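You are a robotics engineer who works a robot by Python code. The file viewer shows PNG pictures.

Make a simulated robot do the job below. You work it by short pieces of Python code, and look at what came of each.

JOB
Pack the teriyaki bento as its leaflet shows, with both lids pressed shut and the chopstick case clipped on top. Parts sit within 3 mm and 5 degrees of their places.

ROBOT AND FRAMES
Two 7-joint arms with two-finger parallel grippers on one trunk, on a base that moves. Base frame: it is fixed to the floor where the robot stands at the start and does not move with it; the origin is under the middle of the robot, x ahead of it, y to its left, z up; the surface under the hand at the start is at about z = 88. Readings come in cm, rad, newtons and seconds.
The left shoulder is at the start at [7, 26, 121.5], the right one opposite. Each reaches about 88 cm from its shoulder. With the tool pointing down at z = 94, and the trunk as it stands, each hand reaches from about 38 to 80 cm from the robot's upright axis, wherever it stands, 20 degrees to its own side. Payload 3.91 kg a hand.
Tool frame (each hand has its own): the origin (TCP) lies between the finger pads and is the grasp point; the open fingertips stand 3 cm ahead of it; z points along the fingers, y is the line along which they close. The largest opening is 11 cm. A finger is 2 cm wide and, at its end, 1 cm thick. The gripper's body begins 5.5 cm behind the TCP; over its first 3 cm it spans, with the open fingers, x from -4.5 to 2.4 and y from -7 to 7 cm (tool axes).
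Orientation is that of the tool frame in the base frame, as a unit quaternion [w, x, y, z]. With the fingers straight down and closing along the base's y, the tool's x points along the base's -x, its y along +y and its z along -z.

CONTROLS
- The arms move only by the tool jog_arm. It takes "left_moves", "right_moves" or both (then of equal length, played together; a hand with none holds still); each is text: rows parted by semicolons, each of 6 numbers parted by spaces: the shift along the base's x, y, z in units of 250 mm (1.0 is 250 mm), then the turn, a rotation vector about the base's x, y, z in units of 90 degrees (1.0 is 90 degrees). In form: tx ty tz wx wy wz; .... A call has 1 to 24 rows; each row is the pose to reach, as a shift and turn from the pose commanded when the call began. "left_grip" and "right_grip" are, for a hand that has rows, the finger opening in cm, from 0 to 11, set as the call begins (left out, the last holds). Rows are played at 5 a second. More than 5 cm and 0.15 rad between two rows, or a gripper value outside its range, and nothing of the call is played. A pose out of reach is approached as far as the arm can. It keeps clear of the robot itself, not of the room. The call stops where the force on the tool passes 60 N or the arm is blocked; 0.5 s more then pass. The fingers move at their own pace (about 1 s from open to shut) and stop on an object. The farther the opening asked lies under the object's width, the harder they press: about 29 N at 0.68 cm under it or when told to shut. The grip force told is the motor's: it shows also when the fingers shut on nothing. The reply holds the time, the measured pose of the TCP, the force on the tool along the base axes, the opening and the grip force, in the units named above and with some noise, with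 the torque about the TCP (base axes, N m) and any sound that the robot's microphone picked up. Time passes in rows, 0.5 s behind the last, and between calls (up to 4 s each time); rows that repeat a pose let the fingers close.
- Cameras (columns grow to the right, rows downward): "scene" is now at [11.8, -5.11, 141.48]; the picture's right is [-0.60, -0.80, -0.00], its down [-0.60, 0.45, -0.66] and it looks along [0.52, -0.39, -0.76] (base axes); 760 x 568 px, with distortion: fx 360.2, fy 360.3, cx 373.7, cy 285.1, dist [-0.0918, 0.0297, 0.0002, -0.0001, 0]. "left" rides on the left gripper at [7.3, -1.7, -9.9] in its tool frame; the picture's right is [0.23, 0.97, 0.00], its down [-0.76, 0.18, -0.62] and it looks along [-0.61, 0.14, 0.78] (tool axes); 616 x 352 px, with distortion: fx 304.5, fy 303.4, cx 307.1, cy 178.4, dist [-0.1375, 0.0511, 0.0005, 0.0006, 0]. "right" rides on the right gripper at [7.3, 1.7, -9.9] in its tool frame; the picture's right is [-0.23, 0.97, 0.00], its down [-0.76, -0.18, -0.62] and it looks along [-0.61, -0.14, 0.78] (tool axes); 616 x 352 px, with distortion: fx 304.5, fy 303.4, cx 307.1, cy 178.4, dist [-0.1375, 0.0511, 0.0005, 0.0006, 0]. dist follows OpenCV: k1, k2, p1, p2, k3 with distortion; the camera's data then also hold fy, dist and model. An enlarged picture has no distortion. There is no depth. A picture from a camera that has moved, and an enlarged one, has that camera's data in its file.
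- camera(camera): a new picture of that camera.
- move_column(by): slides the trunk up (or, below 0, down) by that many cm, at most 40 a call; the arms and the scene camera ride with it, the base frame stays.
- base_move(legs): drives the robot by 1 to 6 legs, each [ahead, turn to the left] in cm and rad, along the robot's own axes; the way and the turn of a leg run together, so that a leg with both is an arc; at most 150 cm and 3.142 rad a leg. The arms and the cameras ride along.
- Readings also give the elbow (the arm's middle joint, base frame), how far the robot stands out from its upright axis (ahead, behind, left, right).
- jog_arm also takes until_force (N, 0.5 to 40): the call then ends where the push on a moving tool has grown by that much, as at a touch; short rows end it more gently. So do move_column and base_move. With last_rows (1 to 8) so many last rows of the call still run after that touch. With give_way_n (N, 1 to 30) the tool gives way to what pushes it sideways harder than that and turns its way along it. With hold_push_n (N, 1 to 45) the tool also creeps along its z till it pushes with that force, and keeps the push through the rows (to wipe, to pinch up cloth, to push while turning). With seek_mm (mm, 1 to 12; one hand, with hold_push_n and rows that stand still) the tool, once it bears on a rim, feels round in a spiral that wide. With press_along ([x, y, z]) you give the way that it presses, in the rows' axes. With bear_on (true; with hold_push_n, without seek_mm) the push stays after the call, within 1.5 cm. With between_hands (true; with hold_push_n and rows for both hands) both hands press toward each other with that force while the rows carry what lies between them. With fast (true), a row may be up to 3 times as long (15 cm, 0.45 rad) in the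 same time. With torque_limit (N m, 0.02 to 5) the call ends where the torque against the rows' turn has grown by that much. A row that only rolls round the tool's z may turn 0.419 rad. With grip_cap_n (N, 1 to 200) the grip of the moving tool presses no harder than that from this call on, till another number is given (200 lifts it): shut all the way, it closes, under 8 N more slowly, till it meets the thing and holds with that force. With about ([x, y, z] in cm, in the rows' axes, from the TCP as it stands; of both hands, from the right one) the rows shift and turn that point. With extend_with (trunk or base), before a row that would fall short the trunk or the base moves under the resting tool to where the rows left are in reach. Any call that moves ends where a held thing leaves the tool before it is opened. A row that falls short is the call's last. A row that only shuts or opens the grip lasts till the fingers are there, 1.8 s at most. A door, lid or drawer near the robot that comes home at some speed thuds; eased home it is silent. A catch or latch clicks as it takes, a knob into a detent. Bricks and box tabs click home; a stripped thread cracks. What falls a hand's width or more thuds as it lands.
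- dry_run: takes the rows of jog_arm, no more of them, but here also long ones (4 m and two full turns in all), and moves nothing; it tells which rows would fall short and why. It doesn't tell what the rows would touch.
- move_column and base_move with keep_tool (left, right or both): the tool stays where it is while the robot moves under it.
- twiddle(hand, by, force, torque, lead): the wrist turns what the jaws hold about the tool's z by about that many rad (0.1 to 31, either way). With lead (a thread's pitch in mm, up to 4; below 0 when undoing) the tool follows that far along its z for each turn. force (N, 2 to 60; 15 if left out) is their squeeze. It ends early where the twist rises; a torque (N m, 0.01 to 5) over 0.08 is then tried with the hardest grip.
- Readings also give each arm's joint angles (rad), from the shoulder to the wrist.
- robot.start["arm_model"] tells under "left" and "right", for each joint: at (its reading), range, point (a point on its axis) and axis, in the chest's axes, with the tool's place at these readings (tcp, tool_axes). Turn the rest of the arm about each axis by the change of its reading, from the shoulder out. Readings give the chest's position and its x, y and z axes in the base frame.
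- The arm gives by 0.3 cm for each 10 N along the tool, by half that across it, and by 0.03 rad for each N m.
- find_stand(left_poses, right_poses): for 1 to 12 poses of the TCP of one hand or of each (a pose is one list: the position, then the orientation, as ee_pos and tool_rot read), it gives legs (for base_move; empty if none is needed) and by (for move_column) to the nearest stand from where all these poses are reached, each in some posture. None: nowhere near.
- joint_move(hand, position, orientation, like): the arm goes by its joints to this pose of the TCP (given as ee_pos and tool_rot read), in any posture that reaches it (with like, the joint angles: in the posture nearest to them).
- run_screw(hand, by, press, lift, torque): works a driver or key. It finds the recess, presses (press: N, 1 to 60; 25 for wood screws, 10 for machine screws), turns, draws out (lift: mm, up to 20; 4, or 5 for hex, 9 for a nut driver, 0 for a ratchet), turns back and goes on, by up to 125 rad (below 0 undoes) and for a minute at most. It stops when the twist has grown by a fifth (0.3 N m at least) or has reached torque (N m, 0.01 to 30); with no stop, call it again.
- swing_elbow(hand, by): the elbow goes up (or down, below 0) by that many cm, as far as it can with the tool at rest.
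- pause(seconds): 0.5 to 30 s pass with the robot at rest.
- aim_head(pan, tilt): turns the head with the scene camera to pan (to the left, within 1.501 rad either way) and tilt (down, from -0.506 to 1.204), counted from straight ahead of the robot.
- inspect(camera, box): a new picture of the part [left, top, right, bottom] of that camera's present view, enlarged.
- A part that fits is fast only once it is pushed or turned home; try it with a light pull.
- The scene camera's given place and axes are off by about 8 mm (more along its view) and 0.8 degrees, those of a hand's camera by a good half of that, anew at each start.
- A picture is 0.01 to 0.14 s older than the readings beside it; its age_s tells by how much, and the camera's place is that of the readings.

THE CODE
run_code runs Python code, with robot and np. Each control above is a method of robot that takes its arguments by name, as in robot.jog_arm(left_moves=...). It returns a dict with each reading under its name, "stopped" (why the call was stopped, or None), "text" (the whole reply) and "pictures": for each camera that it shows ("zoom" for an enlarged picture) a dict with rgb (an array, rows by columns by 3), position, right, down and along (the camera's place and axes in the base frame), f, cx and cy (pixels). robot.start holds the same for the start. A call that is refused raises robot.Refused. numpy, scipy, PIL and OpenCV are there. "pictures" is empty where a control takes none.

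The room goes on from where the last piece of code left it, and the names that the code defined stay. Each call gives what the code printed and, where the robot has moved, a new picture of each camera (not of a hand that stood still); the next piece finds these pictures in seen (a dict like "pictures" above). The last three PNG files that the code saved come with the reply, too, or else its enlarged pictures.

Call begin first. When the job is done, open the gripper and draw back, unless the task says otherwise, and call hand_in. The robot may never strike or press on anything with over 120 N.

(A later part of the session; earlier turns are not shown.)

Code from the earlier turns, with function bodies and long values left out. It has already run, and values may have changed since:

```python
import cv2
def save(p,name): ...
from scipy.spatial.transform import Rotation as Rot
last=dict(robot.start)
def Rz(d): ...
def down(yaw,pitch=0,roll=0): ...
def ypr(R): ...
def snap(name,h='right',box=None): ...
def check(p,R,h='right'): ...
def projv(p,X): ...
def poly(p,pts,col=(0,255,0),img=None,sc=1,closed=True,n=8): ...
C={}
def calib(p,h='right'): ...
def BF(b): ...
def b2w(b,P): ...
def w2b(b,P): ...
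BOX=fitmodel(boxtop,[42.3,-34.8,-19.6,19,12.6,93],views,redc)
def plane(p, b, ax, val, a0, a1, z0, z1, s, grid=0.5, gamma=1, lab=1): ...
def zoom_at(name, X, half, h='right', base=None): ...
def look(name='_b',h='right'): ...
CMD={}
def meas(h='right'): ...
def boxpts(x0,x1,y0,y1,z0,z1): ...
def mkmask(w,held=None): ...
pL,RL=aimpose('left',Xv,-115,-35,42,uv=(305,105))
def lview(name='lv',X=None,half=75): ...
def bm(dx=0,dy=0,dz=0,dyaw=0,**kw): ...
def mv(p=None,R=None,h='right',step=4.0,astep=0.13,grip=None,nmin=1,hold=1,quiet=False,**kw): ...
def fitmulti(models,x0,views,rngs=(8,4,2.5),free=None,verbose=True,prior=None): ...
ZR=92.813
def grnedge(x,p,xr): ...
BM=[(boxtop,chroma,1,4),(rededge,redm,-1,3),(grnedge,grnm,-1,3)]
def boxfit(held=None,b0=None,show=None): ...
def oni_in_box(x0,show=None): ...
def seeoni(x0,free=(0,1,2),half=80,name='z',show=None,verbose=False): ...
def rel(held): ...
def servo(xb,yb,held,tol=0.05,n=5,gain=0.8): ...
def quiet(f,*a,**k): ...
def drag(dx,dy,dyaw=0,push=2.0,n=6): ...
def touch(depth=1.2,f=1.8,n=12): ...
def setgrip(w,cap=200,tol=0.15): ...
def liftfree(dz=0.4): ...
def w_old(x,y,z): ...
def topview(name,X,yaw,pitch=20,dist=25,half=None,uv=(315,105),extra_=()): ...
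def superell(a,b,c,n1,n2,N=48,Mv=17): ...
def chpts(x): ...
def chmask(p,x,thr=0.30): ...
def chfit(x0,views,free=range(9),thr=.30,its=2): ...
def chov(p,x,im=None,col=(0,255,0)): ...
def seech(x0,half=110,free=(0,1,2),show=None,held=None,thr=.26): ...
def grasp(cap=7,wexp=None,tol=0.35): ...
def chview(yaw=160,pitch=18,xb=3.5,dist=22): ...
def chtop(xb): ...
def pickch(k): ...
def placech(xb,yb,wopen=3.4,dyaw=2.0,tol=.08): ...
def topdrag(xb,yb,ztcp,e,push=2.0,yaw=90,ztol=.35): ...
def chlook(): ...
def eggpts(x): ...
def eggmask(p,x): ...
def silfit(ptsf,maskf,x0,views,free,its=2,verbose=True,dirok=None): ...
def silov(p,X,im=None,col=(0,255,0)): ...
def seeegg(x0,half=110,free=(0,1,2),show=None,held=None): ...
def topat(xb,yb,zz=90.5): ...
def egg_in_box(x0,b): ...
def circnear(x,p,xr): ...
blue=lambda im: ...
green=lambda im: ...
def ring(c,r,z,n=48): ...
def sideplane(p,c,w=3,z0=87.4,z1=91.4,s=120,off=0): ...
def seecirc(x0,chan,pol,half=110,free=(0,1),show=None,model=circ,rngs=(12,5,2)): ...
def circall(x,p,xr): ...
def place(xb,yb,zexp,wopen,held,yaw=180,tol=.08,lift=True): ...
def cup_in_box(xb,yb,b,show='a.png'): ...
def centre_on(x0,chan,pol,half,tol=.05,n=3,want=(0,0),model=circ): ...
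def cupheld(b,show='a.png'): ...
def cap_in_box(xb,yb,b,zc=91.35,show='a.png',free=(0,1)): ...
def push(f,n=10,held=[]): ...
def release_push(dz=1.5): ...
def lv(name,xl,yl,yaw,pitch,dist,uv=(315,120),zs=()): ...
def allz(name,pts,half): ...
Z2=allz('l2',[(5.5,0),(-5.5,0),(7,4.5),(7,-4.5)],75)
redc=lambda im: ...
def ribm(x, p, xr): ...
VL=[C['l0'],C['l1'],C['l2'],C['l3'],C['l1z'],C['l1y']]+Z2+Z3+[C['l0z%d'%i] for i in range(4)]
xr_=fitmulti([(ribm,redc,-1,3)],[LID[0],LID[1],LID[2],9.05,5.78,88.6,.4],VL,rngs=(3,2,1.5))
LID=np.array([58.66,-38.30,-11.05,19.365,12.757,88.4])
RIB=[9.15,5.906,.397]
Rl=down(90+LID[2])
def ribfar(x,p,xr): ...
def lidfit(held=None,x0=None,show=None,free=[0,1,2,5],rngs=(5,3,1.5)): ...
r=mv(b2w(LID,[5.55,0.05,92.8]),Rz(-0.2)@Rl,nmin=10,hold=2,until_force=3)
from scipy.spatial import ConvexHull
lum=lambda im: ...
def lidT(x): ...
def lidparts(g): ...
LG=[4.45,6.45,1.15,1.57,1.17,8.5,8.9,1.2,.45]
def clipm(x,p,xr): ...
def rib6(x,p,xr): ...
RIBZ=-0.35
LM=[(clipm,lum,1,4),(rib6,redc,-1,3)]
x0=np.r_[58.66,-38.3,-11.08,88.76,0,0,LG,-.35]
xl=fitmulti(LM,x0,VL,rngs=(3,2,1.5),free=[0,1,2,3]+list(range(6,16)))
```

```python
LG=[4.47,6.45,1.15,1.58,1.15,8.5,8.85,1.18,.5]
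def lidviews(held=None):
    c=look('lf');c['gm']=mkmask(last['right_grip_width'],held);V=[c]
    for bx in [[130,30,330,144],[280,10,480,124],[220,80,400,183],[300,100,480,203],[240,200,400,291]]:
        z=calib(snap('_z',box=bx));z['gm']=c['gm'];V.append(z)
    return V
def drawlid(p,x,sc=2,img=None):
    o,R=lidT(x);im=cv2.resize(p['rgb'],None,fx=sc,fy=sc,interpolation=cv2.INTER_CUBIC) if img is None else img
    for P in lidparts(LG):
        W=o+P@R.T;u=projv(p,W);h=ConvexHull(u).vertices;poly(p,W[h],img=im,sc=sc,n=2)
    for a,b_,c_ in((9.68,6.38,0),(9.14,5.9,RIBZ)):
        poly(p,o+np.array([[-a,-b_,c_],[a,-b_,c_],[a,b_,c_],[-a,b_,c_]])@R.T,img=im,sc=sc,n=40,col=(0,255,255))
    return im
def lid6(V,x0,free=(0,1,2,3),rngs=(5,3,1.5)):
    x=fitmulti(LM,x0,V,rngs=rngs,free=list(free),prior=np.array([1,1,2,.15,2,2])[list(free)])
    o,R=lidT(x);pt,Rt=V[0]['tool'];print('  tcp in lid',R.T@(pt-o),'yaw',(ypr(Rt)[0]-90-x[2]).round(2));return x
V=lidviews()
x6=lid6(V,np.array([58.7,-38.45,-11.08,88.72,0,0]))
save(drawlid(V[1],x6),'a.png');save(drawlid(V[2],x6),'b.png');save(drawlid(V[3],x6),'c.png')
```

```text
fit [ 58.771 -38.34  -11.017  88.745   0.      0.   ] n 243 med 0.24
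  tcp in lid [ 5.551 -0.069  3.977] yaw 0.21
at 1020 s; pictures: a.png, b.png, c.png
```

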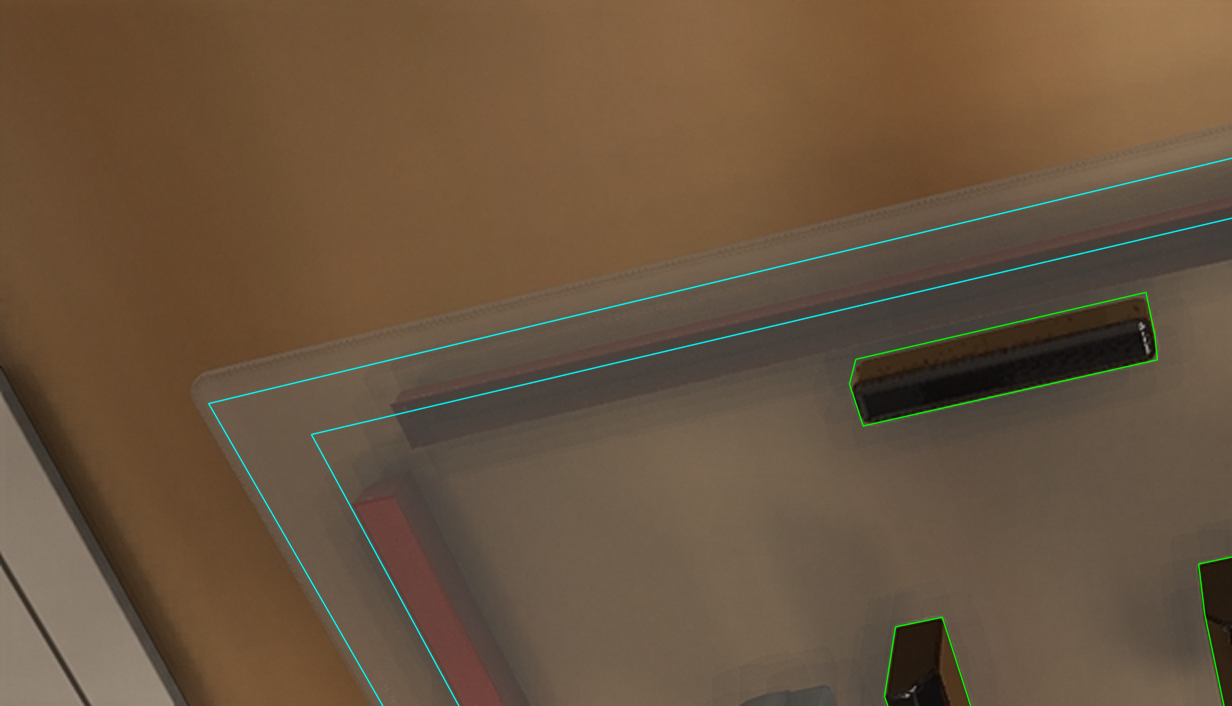

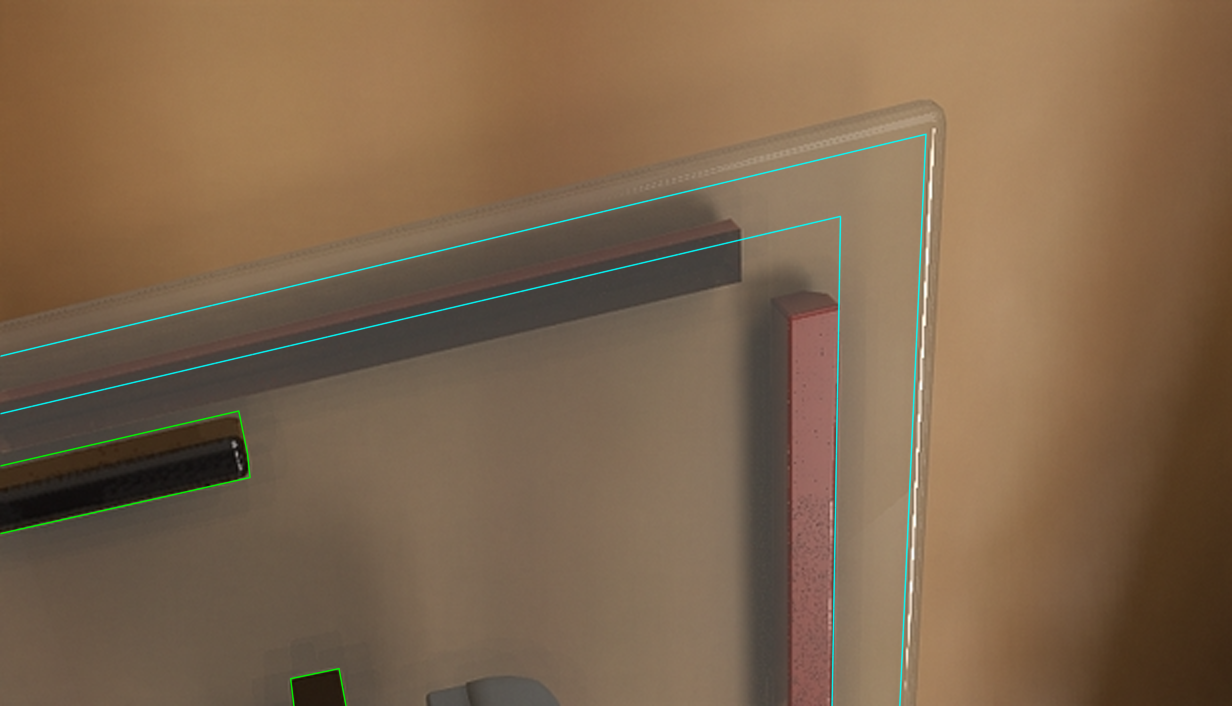

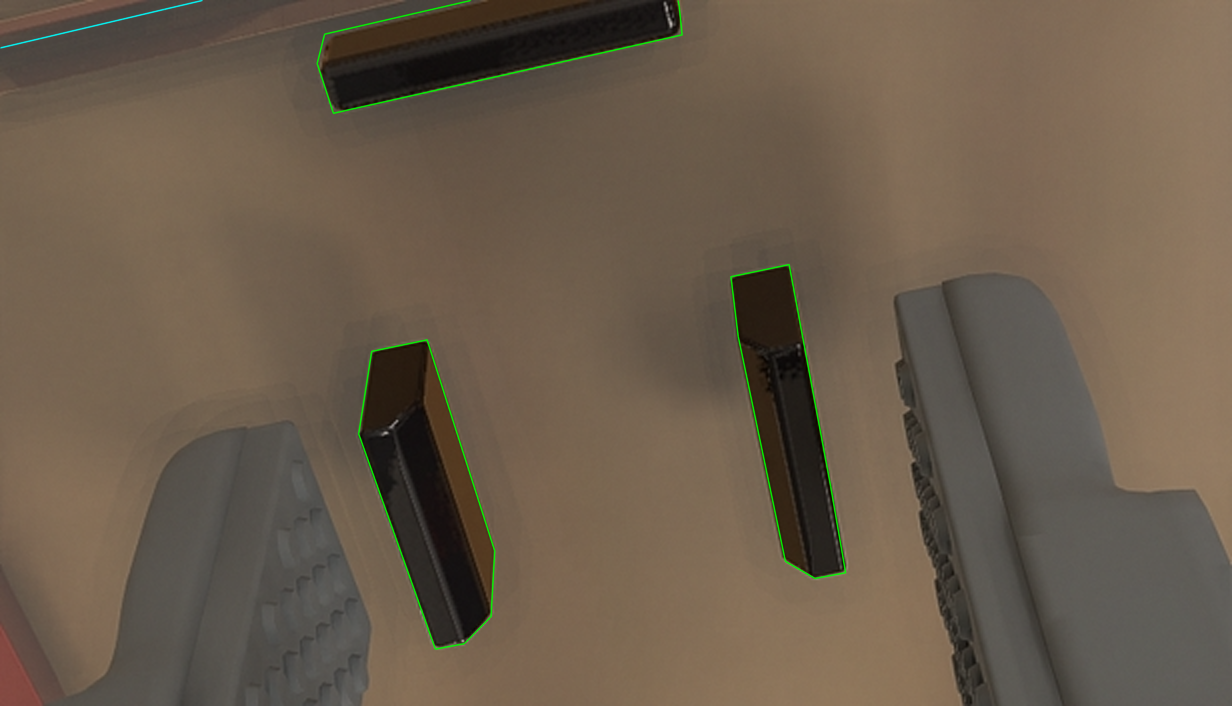

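```python
setgrip(3.7)
mv(CMD['right'][0]+b2w(LID,[-0.08,0.05,0])-b2w(LID,[0,0,0]),Rz(-0.1)@CMD['right'][1],nmin=2,hold=2,quiet=True)
s=touch(1.3,1.8,16);assert s
V=lidviews();x6=lid6(V,x6)
```

```text
grip 3.71 gf 0.0 F [0.01, -0.03, 0.15]
  >> ['stopped in row 14 (right hand): the force on the tool changed by as much as was asked']
t 1026 p [ 57.691 -43.712  91.916] box [ 3.746 17.396 91.916] ypr [78.716 -0.091 -0.022] e [-0.019 -0.024  0.   ] F [-1.3, 0.0, 0.4] T [-0.01, -0.01, 0.0] w 3.71 gf 0.0
  fit [ 58.767 -38.39  -10.988  88.74    0.      0.   ] n 209 med 0.249
  tcp in lid [ 5.429 -0.042  3.176] yaw -0.3
at 1026 s; pictures: scene, right, 2445_zoom.png, 2446_zoom.png, 2447_zoom.png
```

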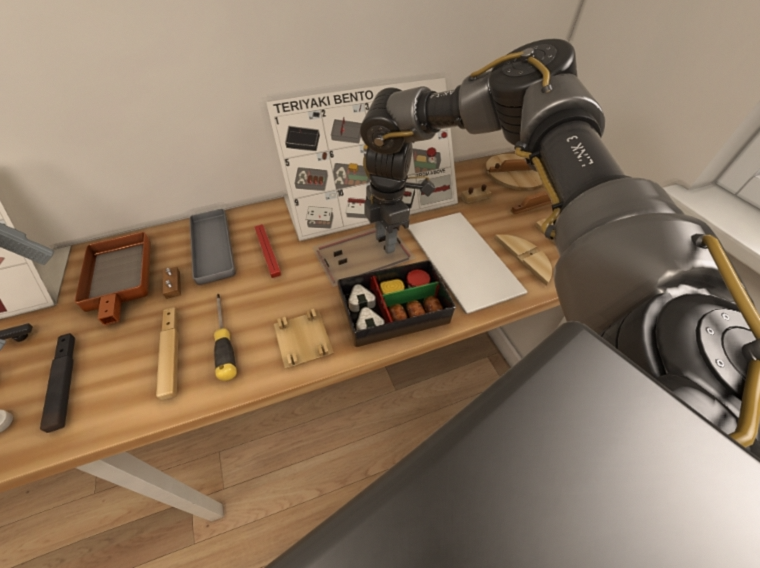

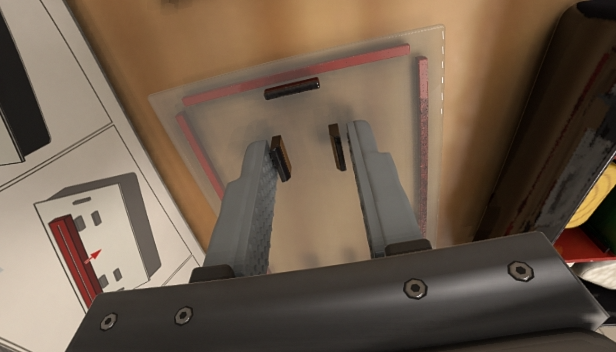

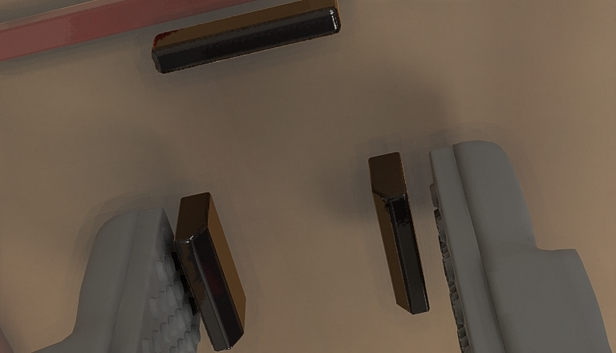

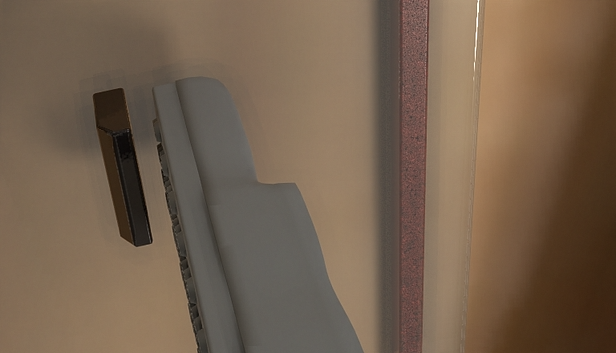

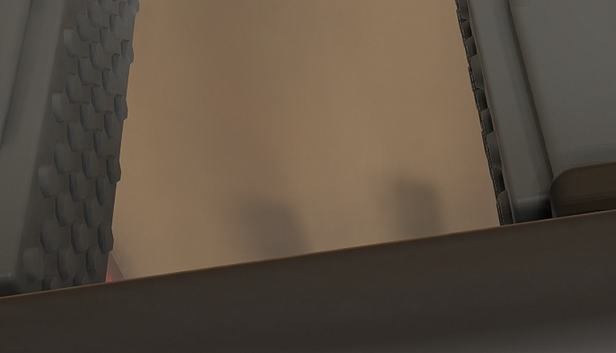

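```python
grasp(22,3.1)
V=lidviews();x6=lid6(V,x6)
def lid_in_tool(x,V):
    o,R=lidT(x);pt,Rt=V[0]['tool'];return Rt.T@(o-pt),Rt.T@R
def lid_from_tool(T,pt,Rt):
    o=pt+Rt@T[0];R=Rt@T[1]
    yaw=np.degrees(np.arctan2(R[0,0],-R[1,0]));M=BF([0,0,yaw])[1]
    e=Rot.from_matrix(M@R).as_euler('yxz',degrees=True)
    return np.array([o[0],o[1],yaw,o[2],e[0],e[1]])
LT0=lid_in_tool(x6,V);V0=V
x6b=lid6(V,x6,free=range(6))
r=bm(0,0,2,nmin=12,hold=5,until_force=6)
V=lidviews();xp=lid_from_tool(LT0,*V[0]['tool']);print('pred',xp)
x6c=lid6(V,xp,free=range(6))
save(np.vstack([V0[0]['rgb'],V[0]['rgb']]),'a.png')
save(drawlid(V[2],xp),'b.png')
```

```text
t 1029 p [ 57.69  -43.761  91.94 ] box [ 3.792 17.412 91.94 ] ypr [78.72   0.007  0.008] e [-0.02  -0.073  0.023] F [-0.1, -0.7, 0.97] T [0.1, 0.03, 0.07] w 3.14 gf 19.9
  fit [ 58.714 -38.43  -11.03   88.748   0.      0.   ] n 195 med 0.243
  tcp in lid [5.428 0.015 3.191] yaw -0.25
  fit [ 58.745 -38.413 -11.235  88.808   0.682  -0.359] n 199 med 0.21
  tcp in lid [ 5.413 -0.012  3.197] yaw -0.04
t 1032 p [ 57.706 -43.705  93.798] box [ 3.734 17.408 93.798] ypr [78.742 -0.02   0.022] e [-0.004 -0.017 -0.119] F [0.04, 0.08, -0.97] T [-0.03, 0.02, 0.0] w 3.14 gf 19.1
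pred [ 58.727 -38.372 -11.008  90.609   0.027  -0.014]
  fit [ 58.789 -38.292 -11.22   90.645   1.673   0.566] n 150 med 0.171
  tcp in lid [5.426 0.022 3.312] yaw -0.04
at 1033 s; pictures: scene, right, a.png, b.png
```

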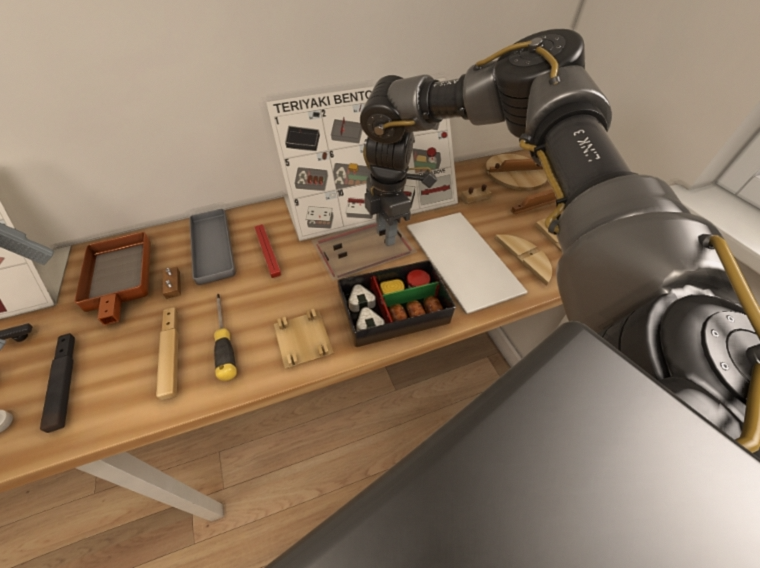

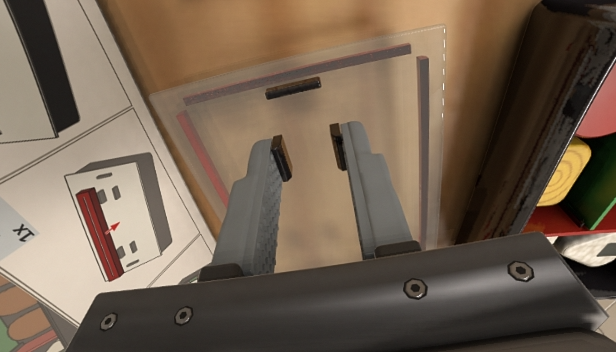

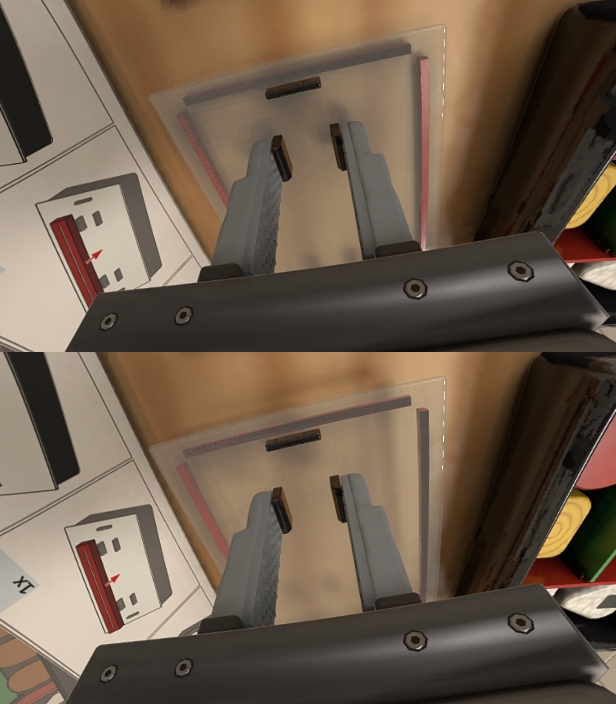

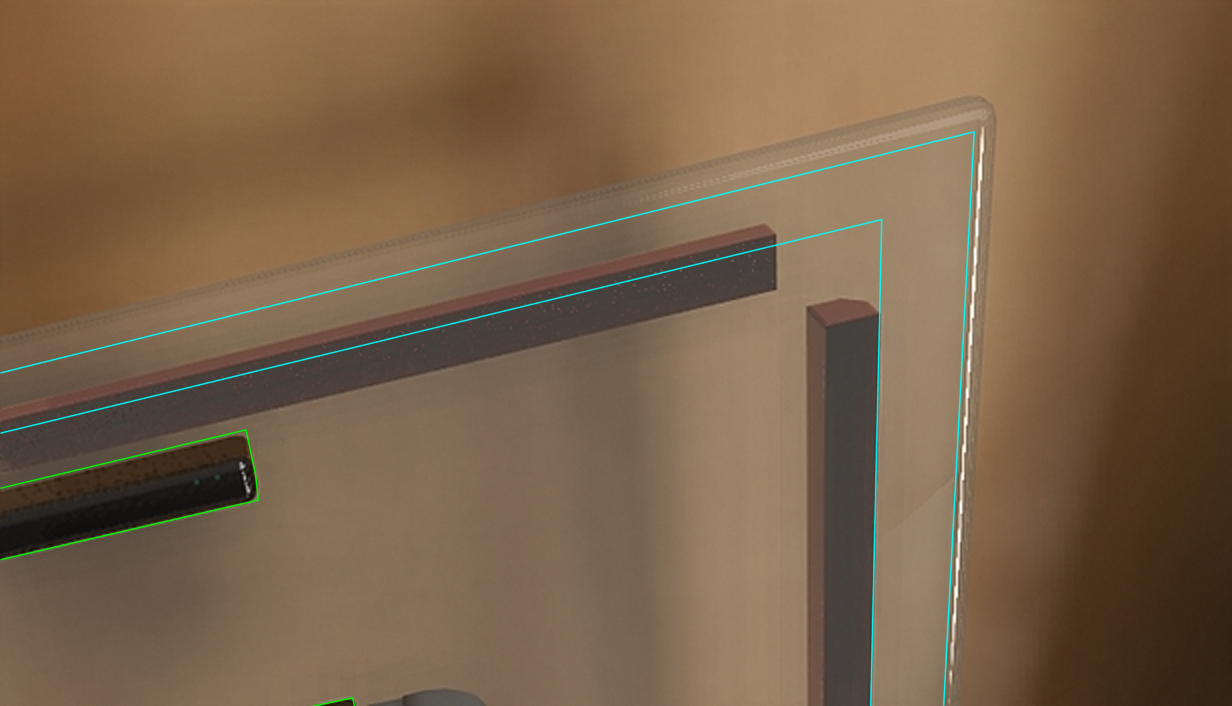

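```python
def shift(a,b,bx):
    A=lum(a['rgb'].astype(np.float32))[bx[1]:bx[3],bx[0]:bx[2]];B=lum(b['rgb'].astype(np.float32))[bx[1]:bx[3],bx[0]:bx[2]]
    w=cv2.createHanningWindow(A.shape[::-1],cv2.CV_32F);return np.round(cv2.phaseCorrelate(A,B,w)[0],2)
print('stop',shift(V0[3],V[3],[130,0,360,100]),'rib corner',shift(V0[2],V[2],[340,80,470,200]),'clip',shift(V0[3],V[3],[340,120,440,340]))
r=mv(CMD['right'][0]*[1,1,0]+[0,0,100.0],nmin=10,hold=2,until_force=6,quiet=True);assert not r['stopped']
Rb=down(90+BOX[2]-0.1)
r=mv(b2w(BOX,[5.43,0,100.0]),Rb,step=1.5,hold=3)
pL3=b2w(BOX,w2b(BOX,pL)+[-2,0,-1])
print(check(pL3,RL,'left'))
mv(pL3,RL,h='left',quiet=True,hold=2)
zl=lview(X=b2w(BOX,[-6,0,94]),half=90)
save(zl['rgb'][::-1,::-1],'a.png')
zs=zoom_at('sz',b2w(BOX,[0,0,94]),90,'scene');save(cv2.resize(zs['rgb'],None,fx=1.5,fy=1.5),'b.png')
```

```text
stop [0.06 0.06] rib corner [0.68 0.3 ] clip [0.06 0.44]
t 1039 p [ 40.721 -39.473  99.804] box [ 5.557 -0.001 99.804] ypr [70.178  0.014  0.152] e [-0.044 -0.119 -0.196] F [-0.65, 0.06, -1.19] T [-0.07, 0.01, -0.01] w 3.14 gf 19.2
(np.float64(0.0006927381531388122), np.float64(0.47361105224755273))
at 1041 s; pictures: scene, right, left, a.png, b.png
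```

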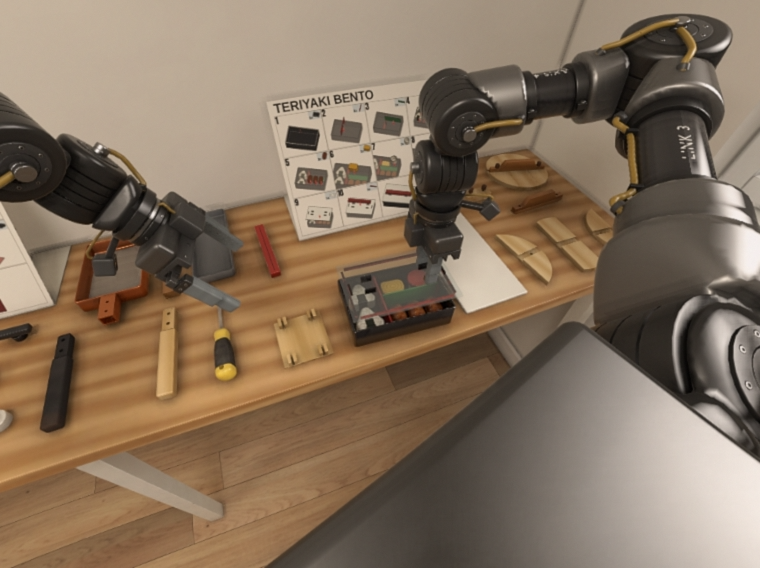

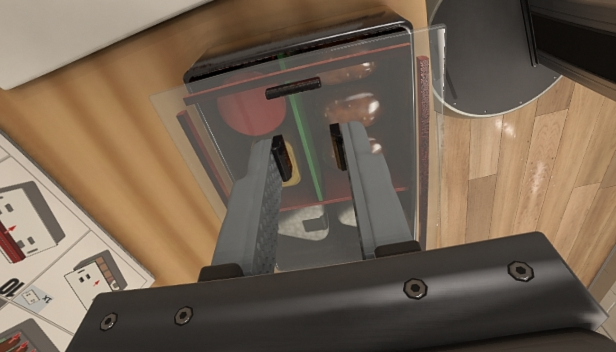

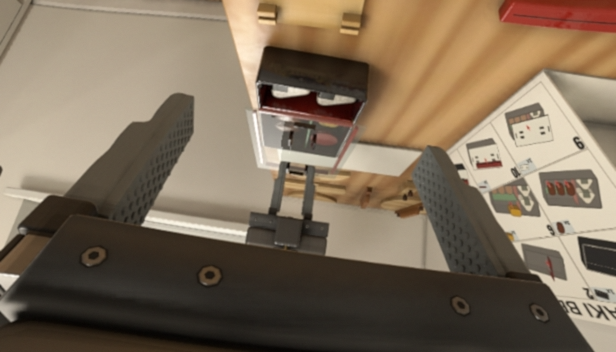

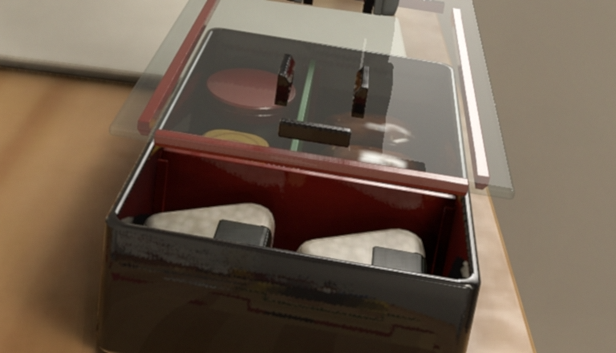

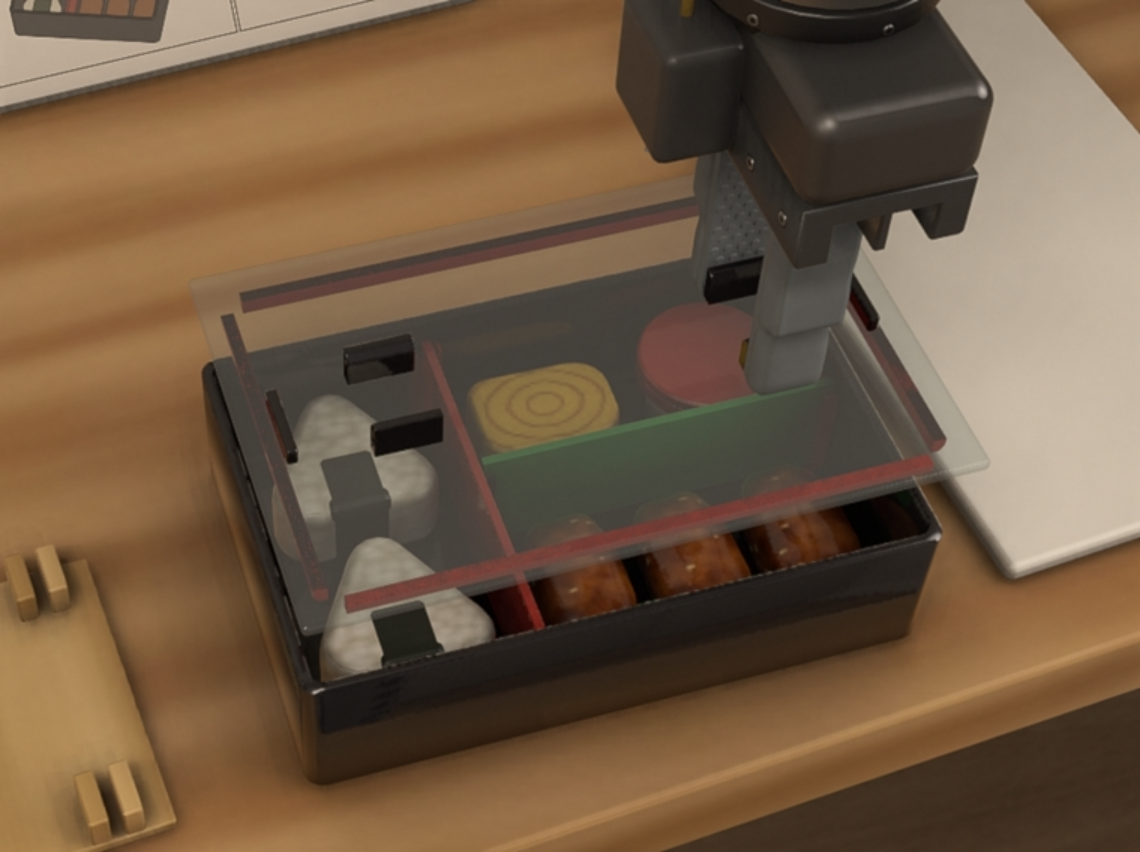

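```python
print(BM)
def totool(P): return LT0[0]+np.asarray(P)@LT0[1].T
heldL=[totool(P) for P in lidparts(LG)]
for s_ in(-1,1):
    for a0 in np.arange(-8.4,8.3,2.1): heldL.append(totool(boxpts(a0,a0+2.1,s_*5.5,s_*5.9,-.85,-.35)))
    heldL.append(totool(boxpts(s_*8.74,s_*9.14,-5.1,5.1,-.85,-.35)))
def lidrel(show=None):
    import io,contextlib
    with contextlib.redirect_stdout(io.StringIO()): b,(pt,Rt)=boxfit(heldL,show=show)
    x=lid_from_tool(LT0,pt,Rt);o,R=lidT(x)
    c=w2b(b,o)-[0,0,b[5]-ZR];print('  lid in box',c,'yaw',(x[2]-b[2]).round(2),'tilt',x[4:].round(2),'| box',b[[0,1,2,5]])
    return c,x,b
c,x,b=lidrel('a.png')
c,x,b=lidrel()
```

```text
[(<function boxtop at 0x7f5c2c04dda0>, <function <lambda> at 0x7f5c2c04e160>, 1, 4), (<function rededge at 0x7f5c2c04e700>, <function <lambda> at 0x7f5c2c04d940>, -1, 3), (<function grnedge at 0x7f5c2c04e660>, <function <lambda> at 0x7f5c2c04d4e0>, -1, 3)]
  lid in box [ 0.094 -0.041 96.61 ] yaw -0.16 tilt [-0.05 -0.07] | box [ 42.59  -34.253 -19.422  92.885]
  lid in box [ 0.103 -0.04  96.614] yaw -0.2 tilt [-0.05 -0.07] | box [ 42.592 -34.245 -19.384  92.88 ]
at 1041 s; pictures: a.png
```

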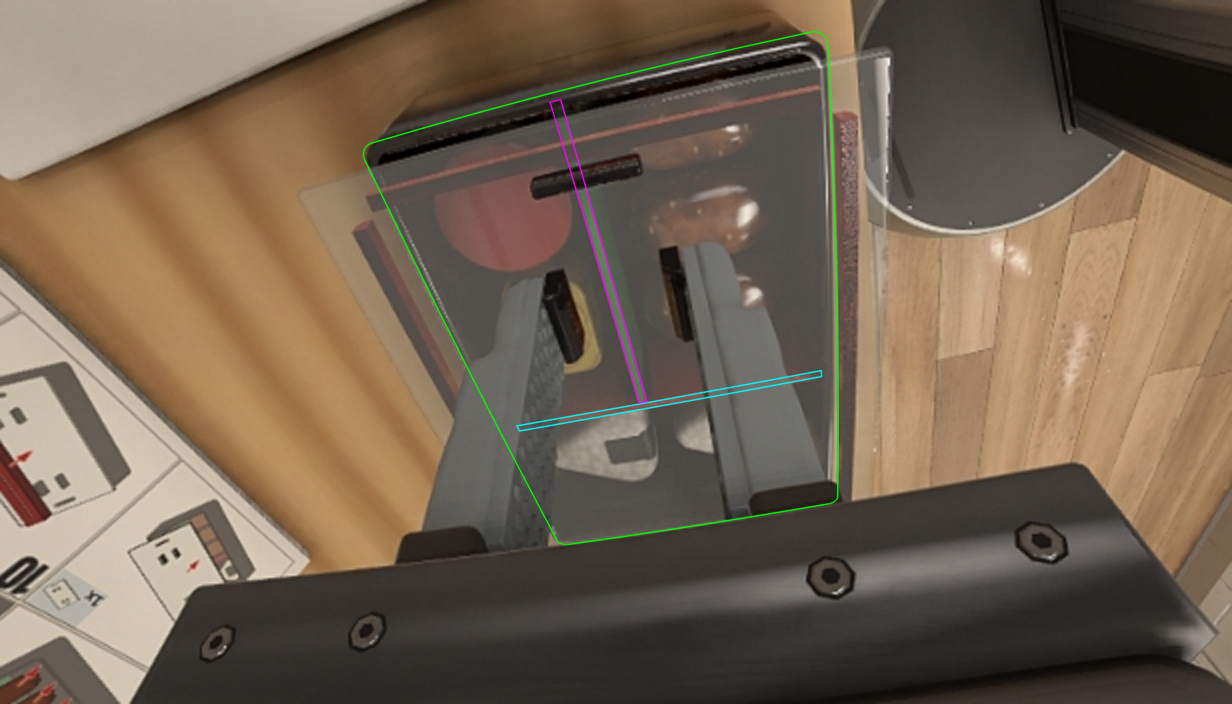

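```python
r=bm(-0.05,0.03,-2.1,nmin=10,hold=3,until_force=3);assert not r['stopped']
def farend(show='a.png'):
    zl=lview(X=b2w(BOX,[-9.5,0,93.3]),half=85)
    im=plane(zl,BOX,0,-9.6,-7.5,7.5,91.5,96.5,100,grid=0.5,gamma=.7);save(im,show);return zl
zl=farend()
c,x,b=lidrel('b.png')
zs=zoom_at('sz',b2w(BOX,[0,-6,93.5]),70,'scene')
save(plane(zs,BOX,1,-6.35,-11,11,91,96,65,grid=1,gamma=.7),'c.png')
```

```text
t 1043 p [ 40.742 -39.562  97.749] box [ 5.634  0.049 97.749] ypr [70.193  0.012  0.138] e [-0.069 -0.245 -0.151] F [-0.19, 0.03, -1.16] T [-0.1, 0.03, 0.02] w 3.14 gf 19.9
  lid in box [ 0.243  0.006 94.616] yaw 0.08 tilt [-0.   -0.13] | box [ 42.613 -34.209 -19.637  92.755]
at 1043 s; pictures: scene, right, a.png, b.png, c.png
```

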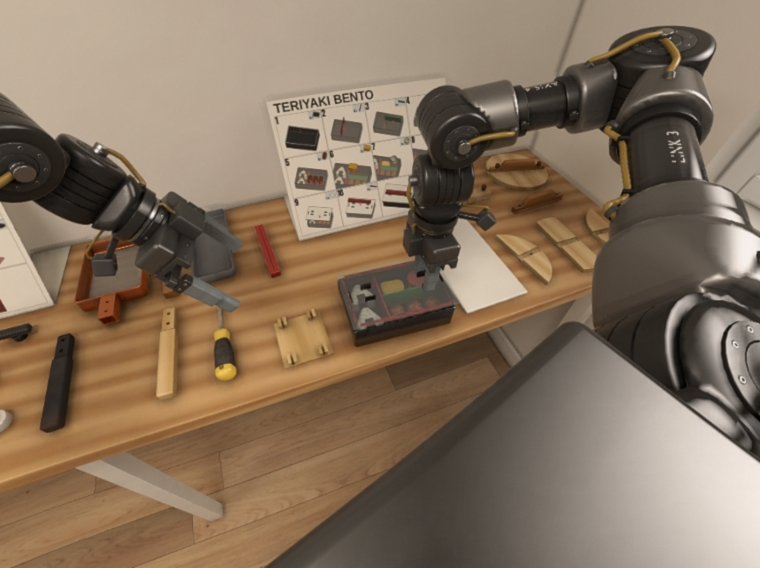

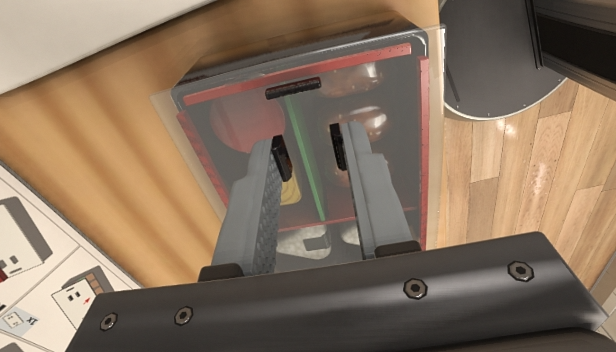

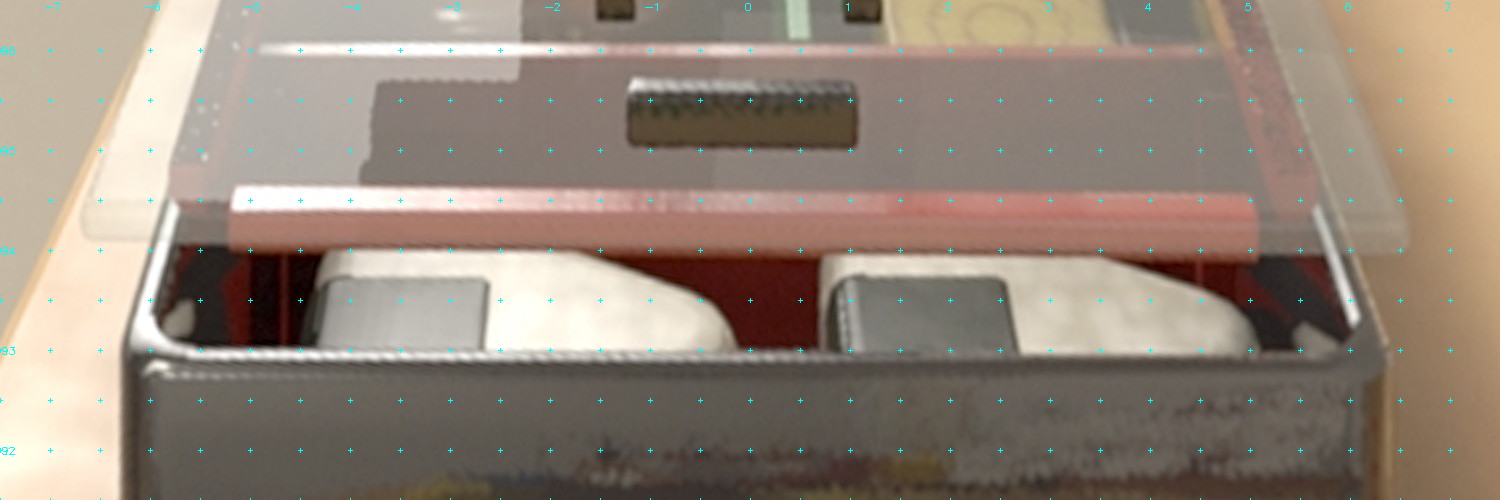

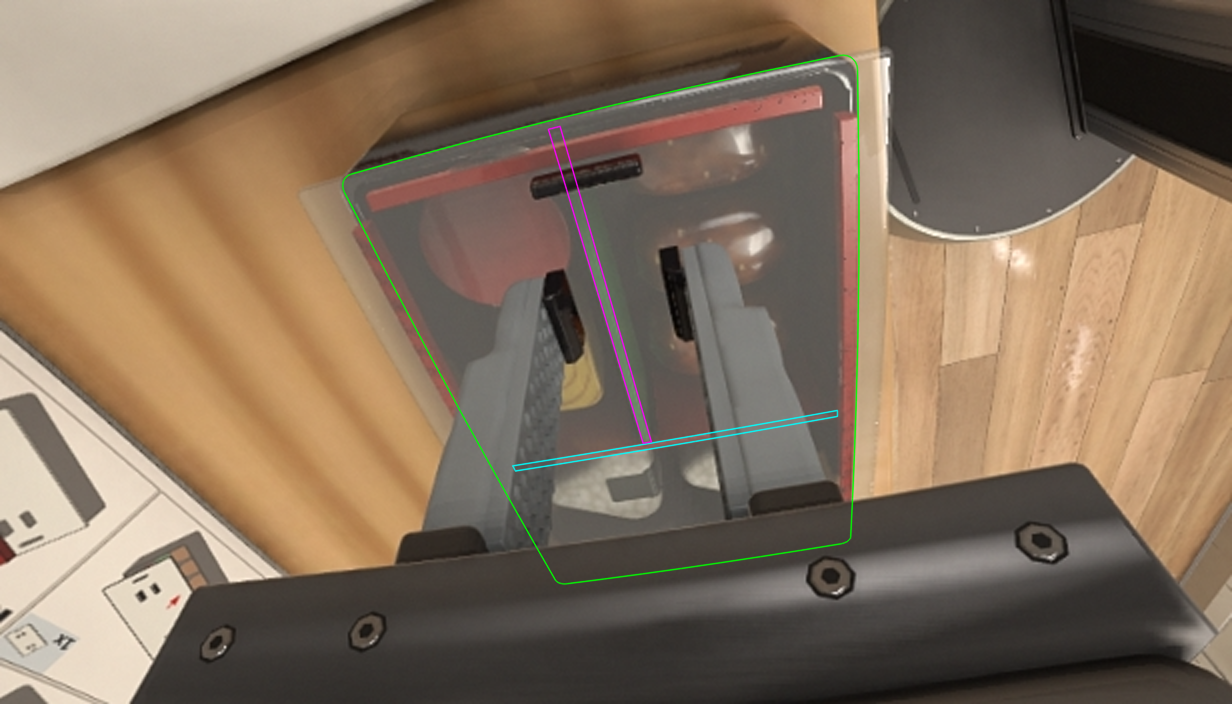

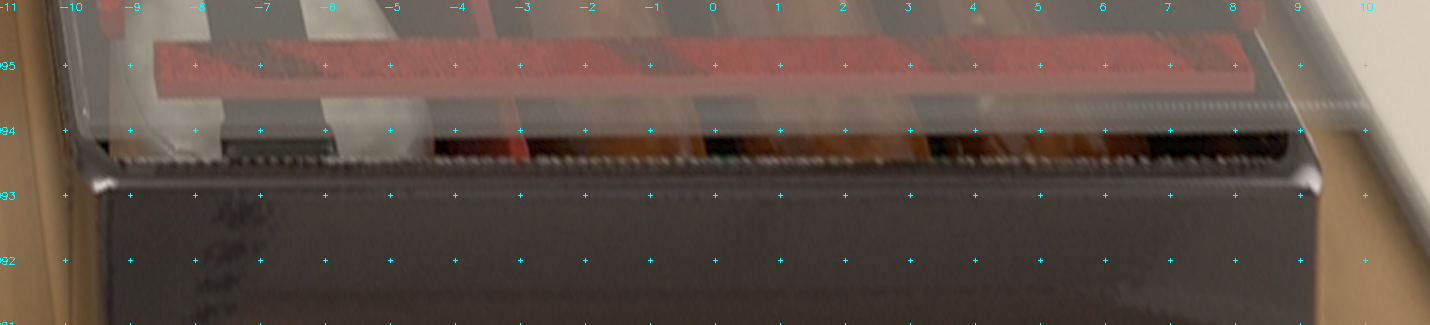

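```python
def avgmeas(n=6):
    P=[];R=[]
    for i in range(n): p_,R_=meas();P.append(p_);R.append(R_)
    return np.mean(P,0),Rot.from_matrix(R).mean().as_matrix()
r=bm(-0.17,0.0,-0.45,dyaw=-0.42,nmin=6,hold=3,until_force=3);assert not r['stopped']
c,x,b=lidrel()
zl=farend()
```

```text
t 1045 p [ 40.871 -39.375  97.276] box [ 5.414  0.107 97.276] ypr [69.667  0.025  0.113] e [ 0.002 -0.218 -0.174] F [-0.08, -0.03, -1.15] T [-0.09, 0.0, -0.03] w 3.14 gf 20.0
  lid in box [ 0.143  0.056 94.221] yaw -0.17 tilt [-0.02 -0.11] | box [ 42.711 -34.117 -19.91   92.676]
at 1045 s; pictures: scene, right, a.png
```

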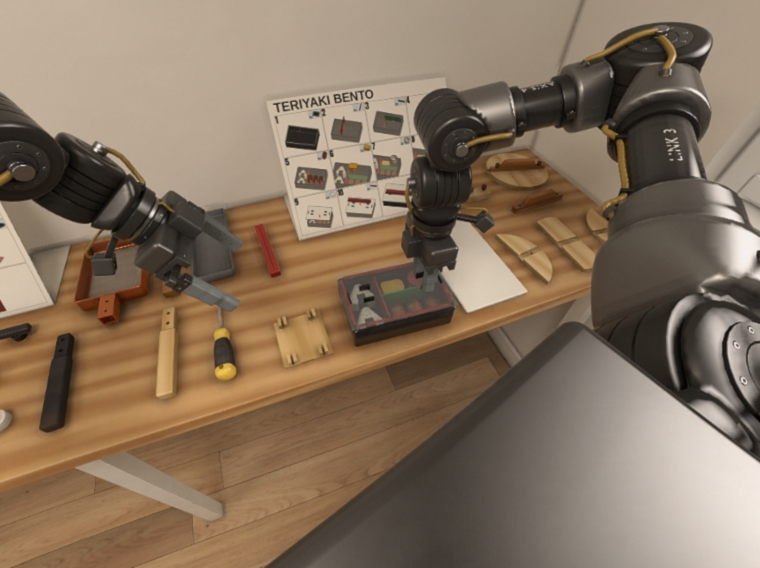

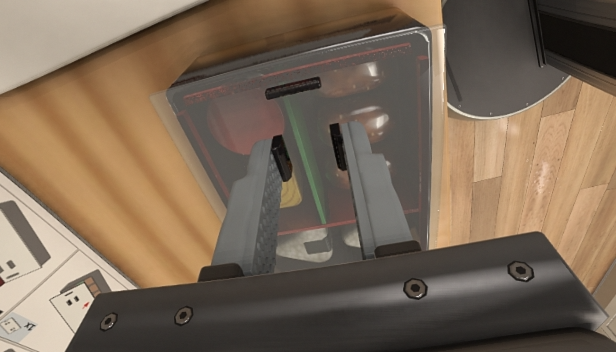

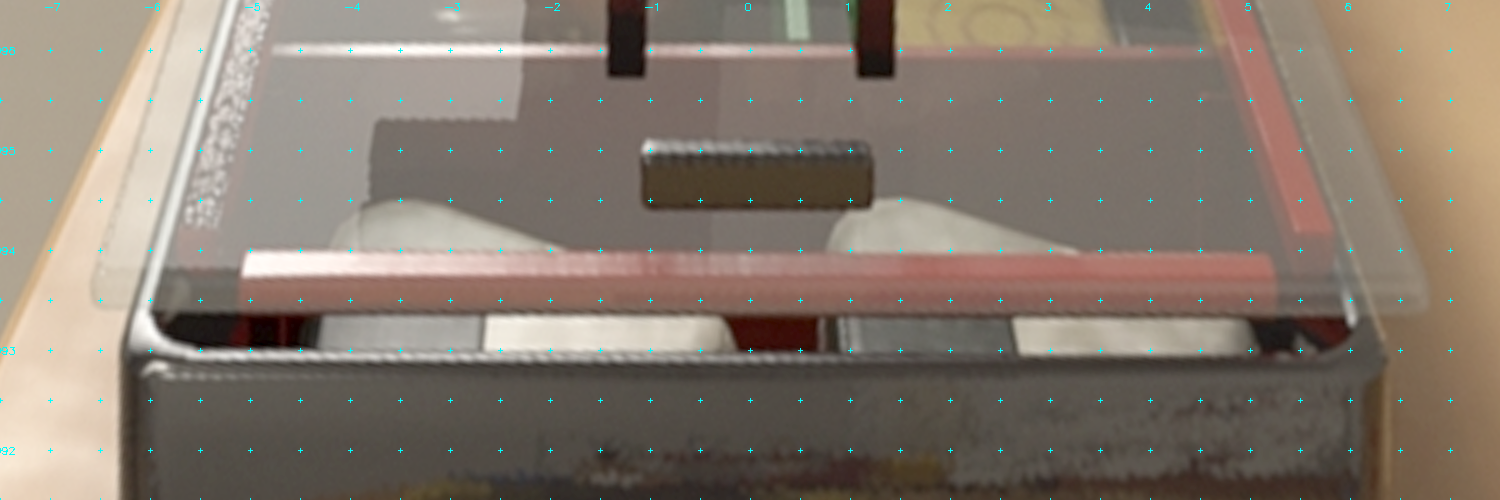

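```python
r=bm(-0.08,-0.03,0,nmin=2,hold=3,quiet=True)
c,x,b=lidrel()
s=touch(1.2,2.5,20)
print(w2b(BOX,avgmeas()[0]))
zl=farend()
zs=zoom_at('sz',b2w(BOX,[0,-6,93.5]),70,'scene')
save(plane(zs,BOX,1,-6.35,-11,11,91,96,65,grid=1,gamma=.7),'c.png')
```

```text
lid in box [-0.041  0.035 94.195] yaw -0.42 tilt [-0.06 -0.1 ] | box [ 42.548 -34.061 -19.606  92.776]
  >> ['stopped in row 9 (right hand): the force on the tool changed by as much as was asked']
t 1049 p [ 40.739 -39.087  97.025] box [ 5.188 -0.116 97.025] ypr [69.609 -0.197  0.124] e [-0.129 -0.015  0.   ] F [-0.7, -0.1, -1.5] T [-0.07, 0.02, 0.01] w 3.14 gf 19.8
[ 5.188 -0.116 97.025]
at 1049 s; pictures: scene, a.png, c.png
```

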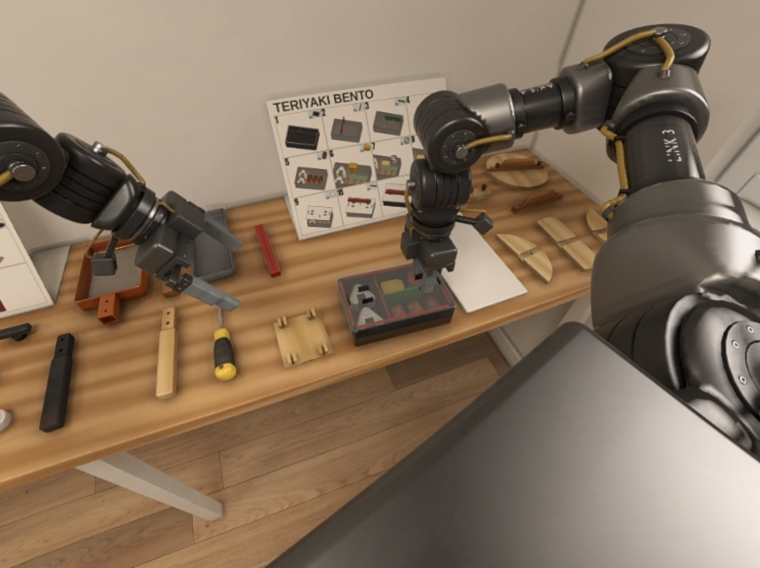

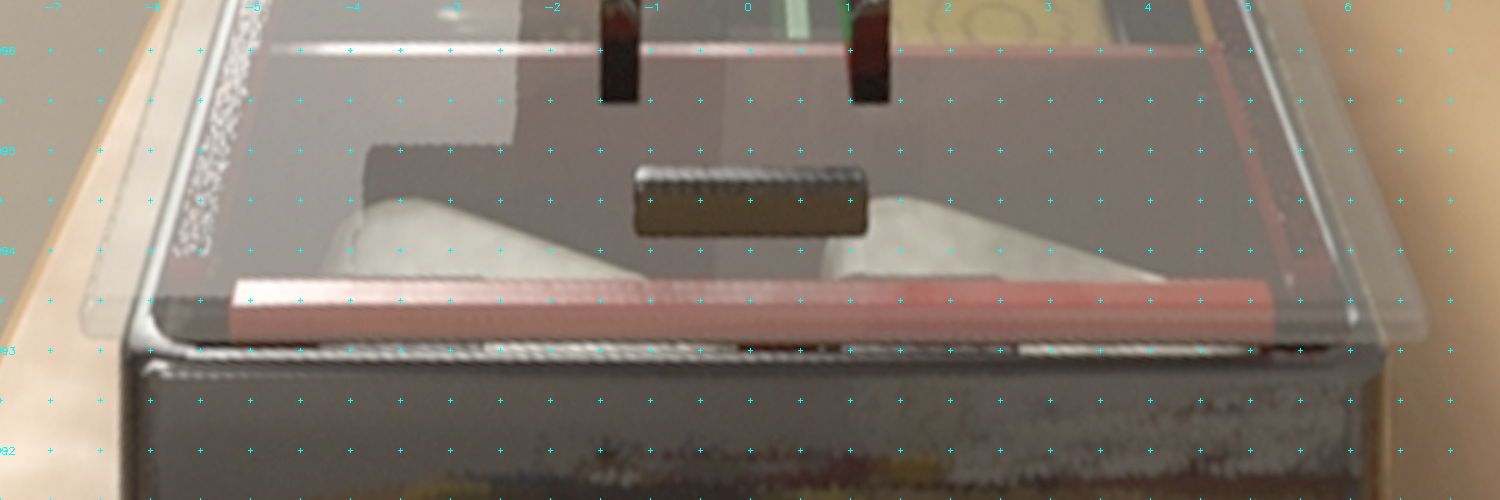

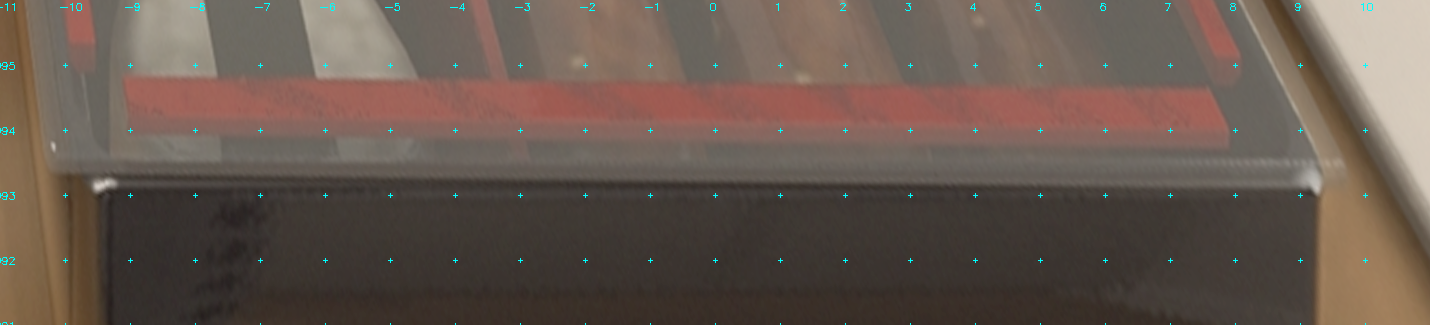

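```python
def sidechk(show='c.png'):
    zs=zoom_at('sz',b2w(BOX,[0,-6,93.5]),70,'scene')
    save(plane(zs,BOX,1,-6.5,-11,11,91,96,65,grid=1,gamma=.7),show)
r=bm(0.17,0.07,0.05,nmin=3,hold=4)
c,x,b=lidrel()
r=bm(0,0,-0.15,nmin=3,hold=4,until_force=3)
c,x,b=lidrel()
zl=farend();sidechk()
```

```text
t 1050 p [ 40.84  -39.216  97.157] box [ 5.275  0.023 97.157] ypr [69.632 -0.206  0.035] e [-0.035  0.039  0.082] F [-0.42, 0.31, -0.92] T [-0.09, 0.03, 0.02] w 3.14 gf 19.8
  lid in box [ 0.182  0.046 94.081] yaw -0.15 tilt [ 0.21 -0.03] | box [ 42.715 -33.915 -19.973  92.717]
t 1052 p [ 40.814 -39.317  96.949] box [ 5.38   0.033 96.949] ypr [69.634 -0.176  0.001] e [-0.062 -0.062  0.024] F [0.46, -0.16, -0.92] T [-0.03, 0.0, 0.02] w 3.14 gf 19.9
  lid in box [ 0.184  0.019 93.849] yaw -0.09 tilt [0.18 0.01] | box [ 42.716 -34.026 -20.022  92.739]
at 1052 s; pictures: scene, a.png, c.png
```

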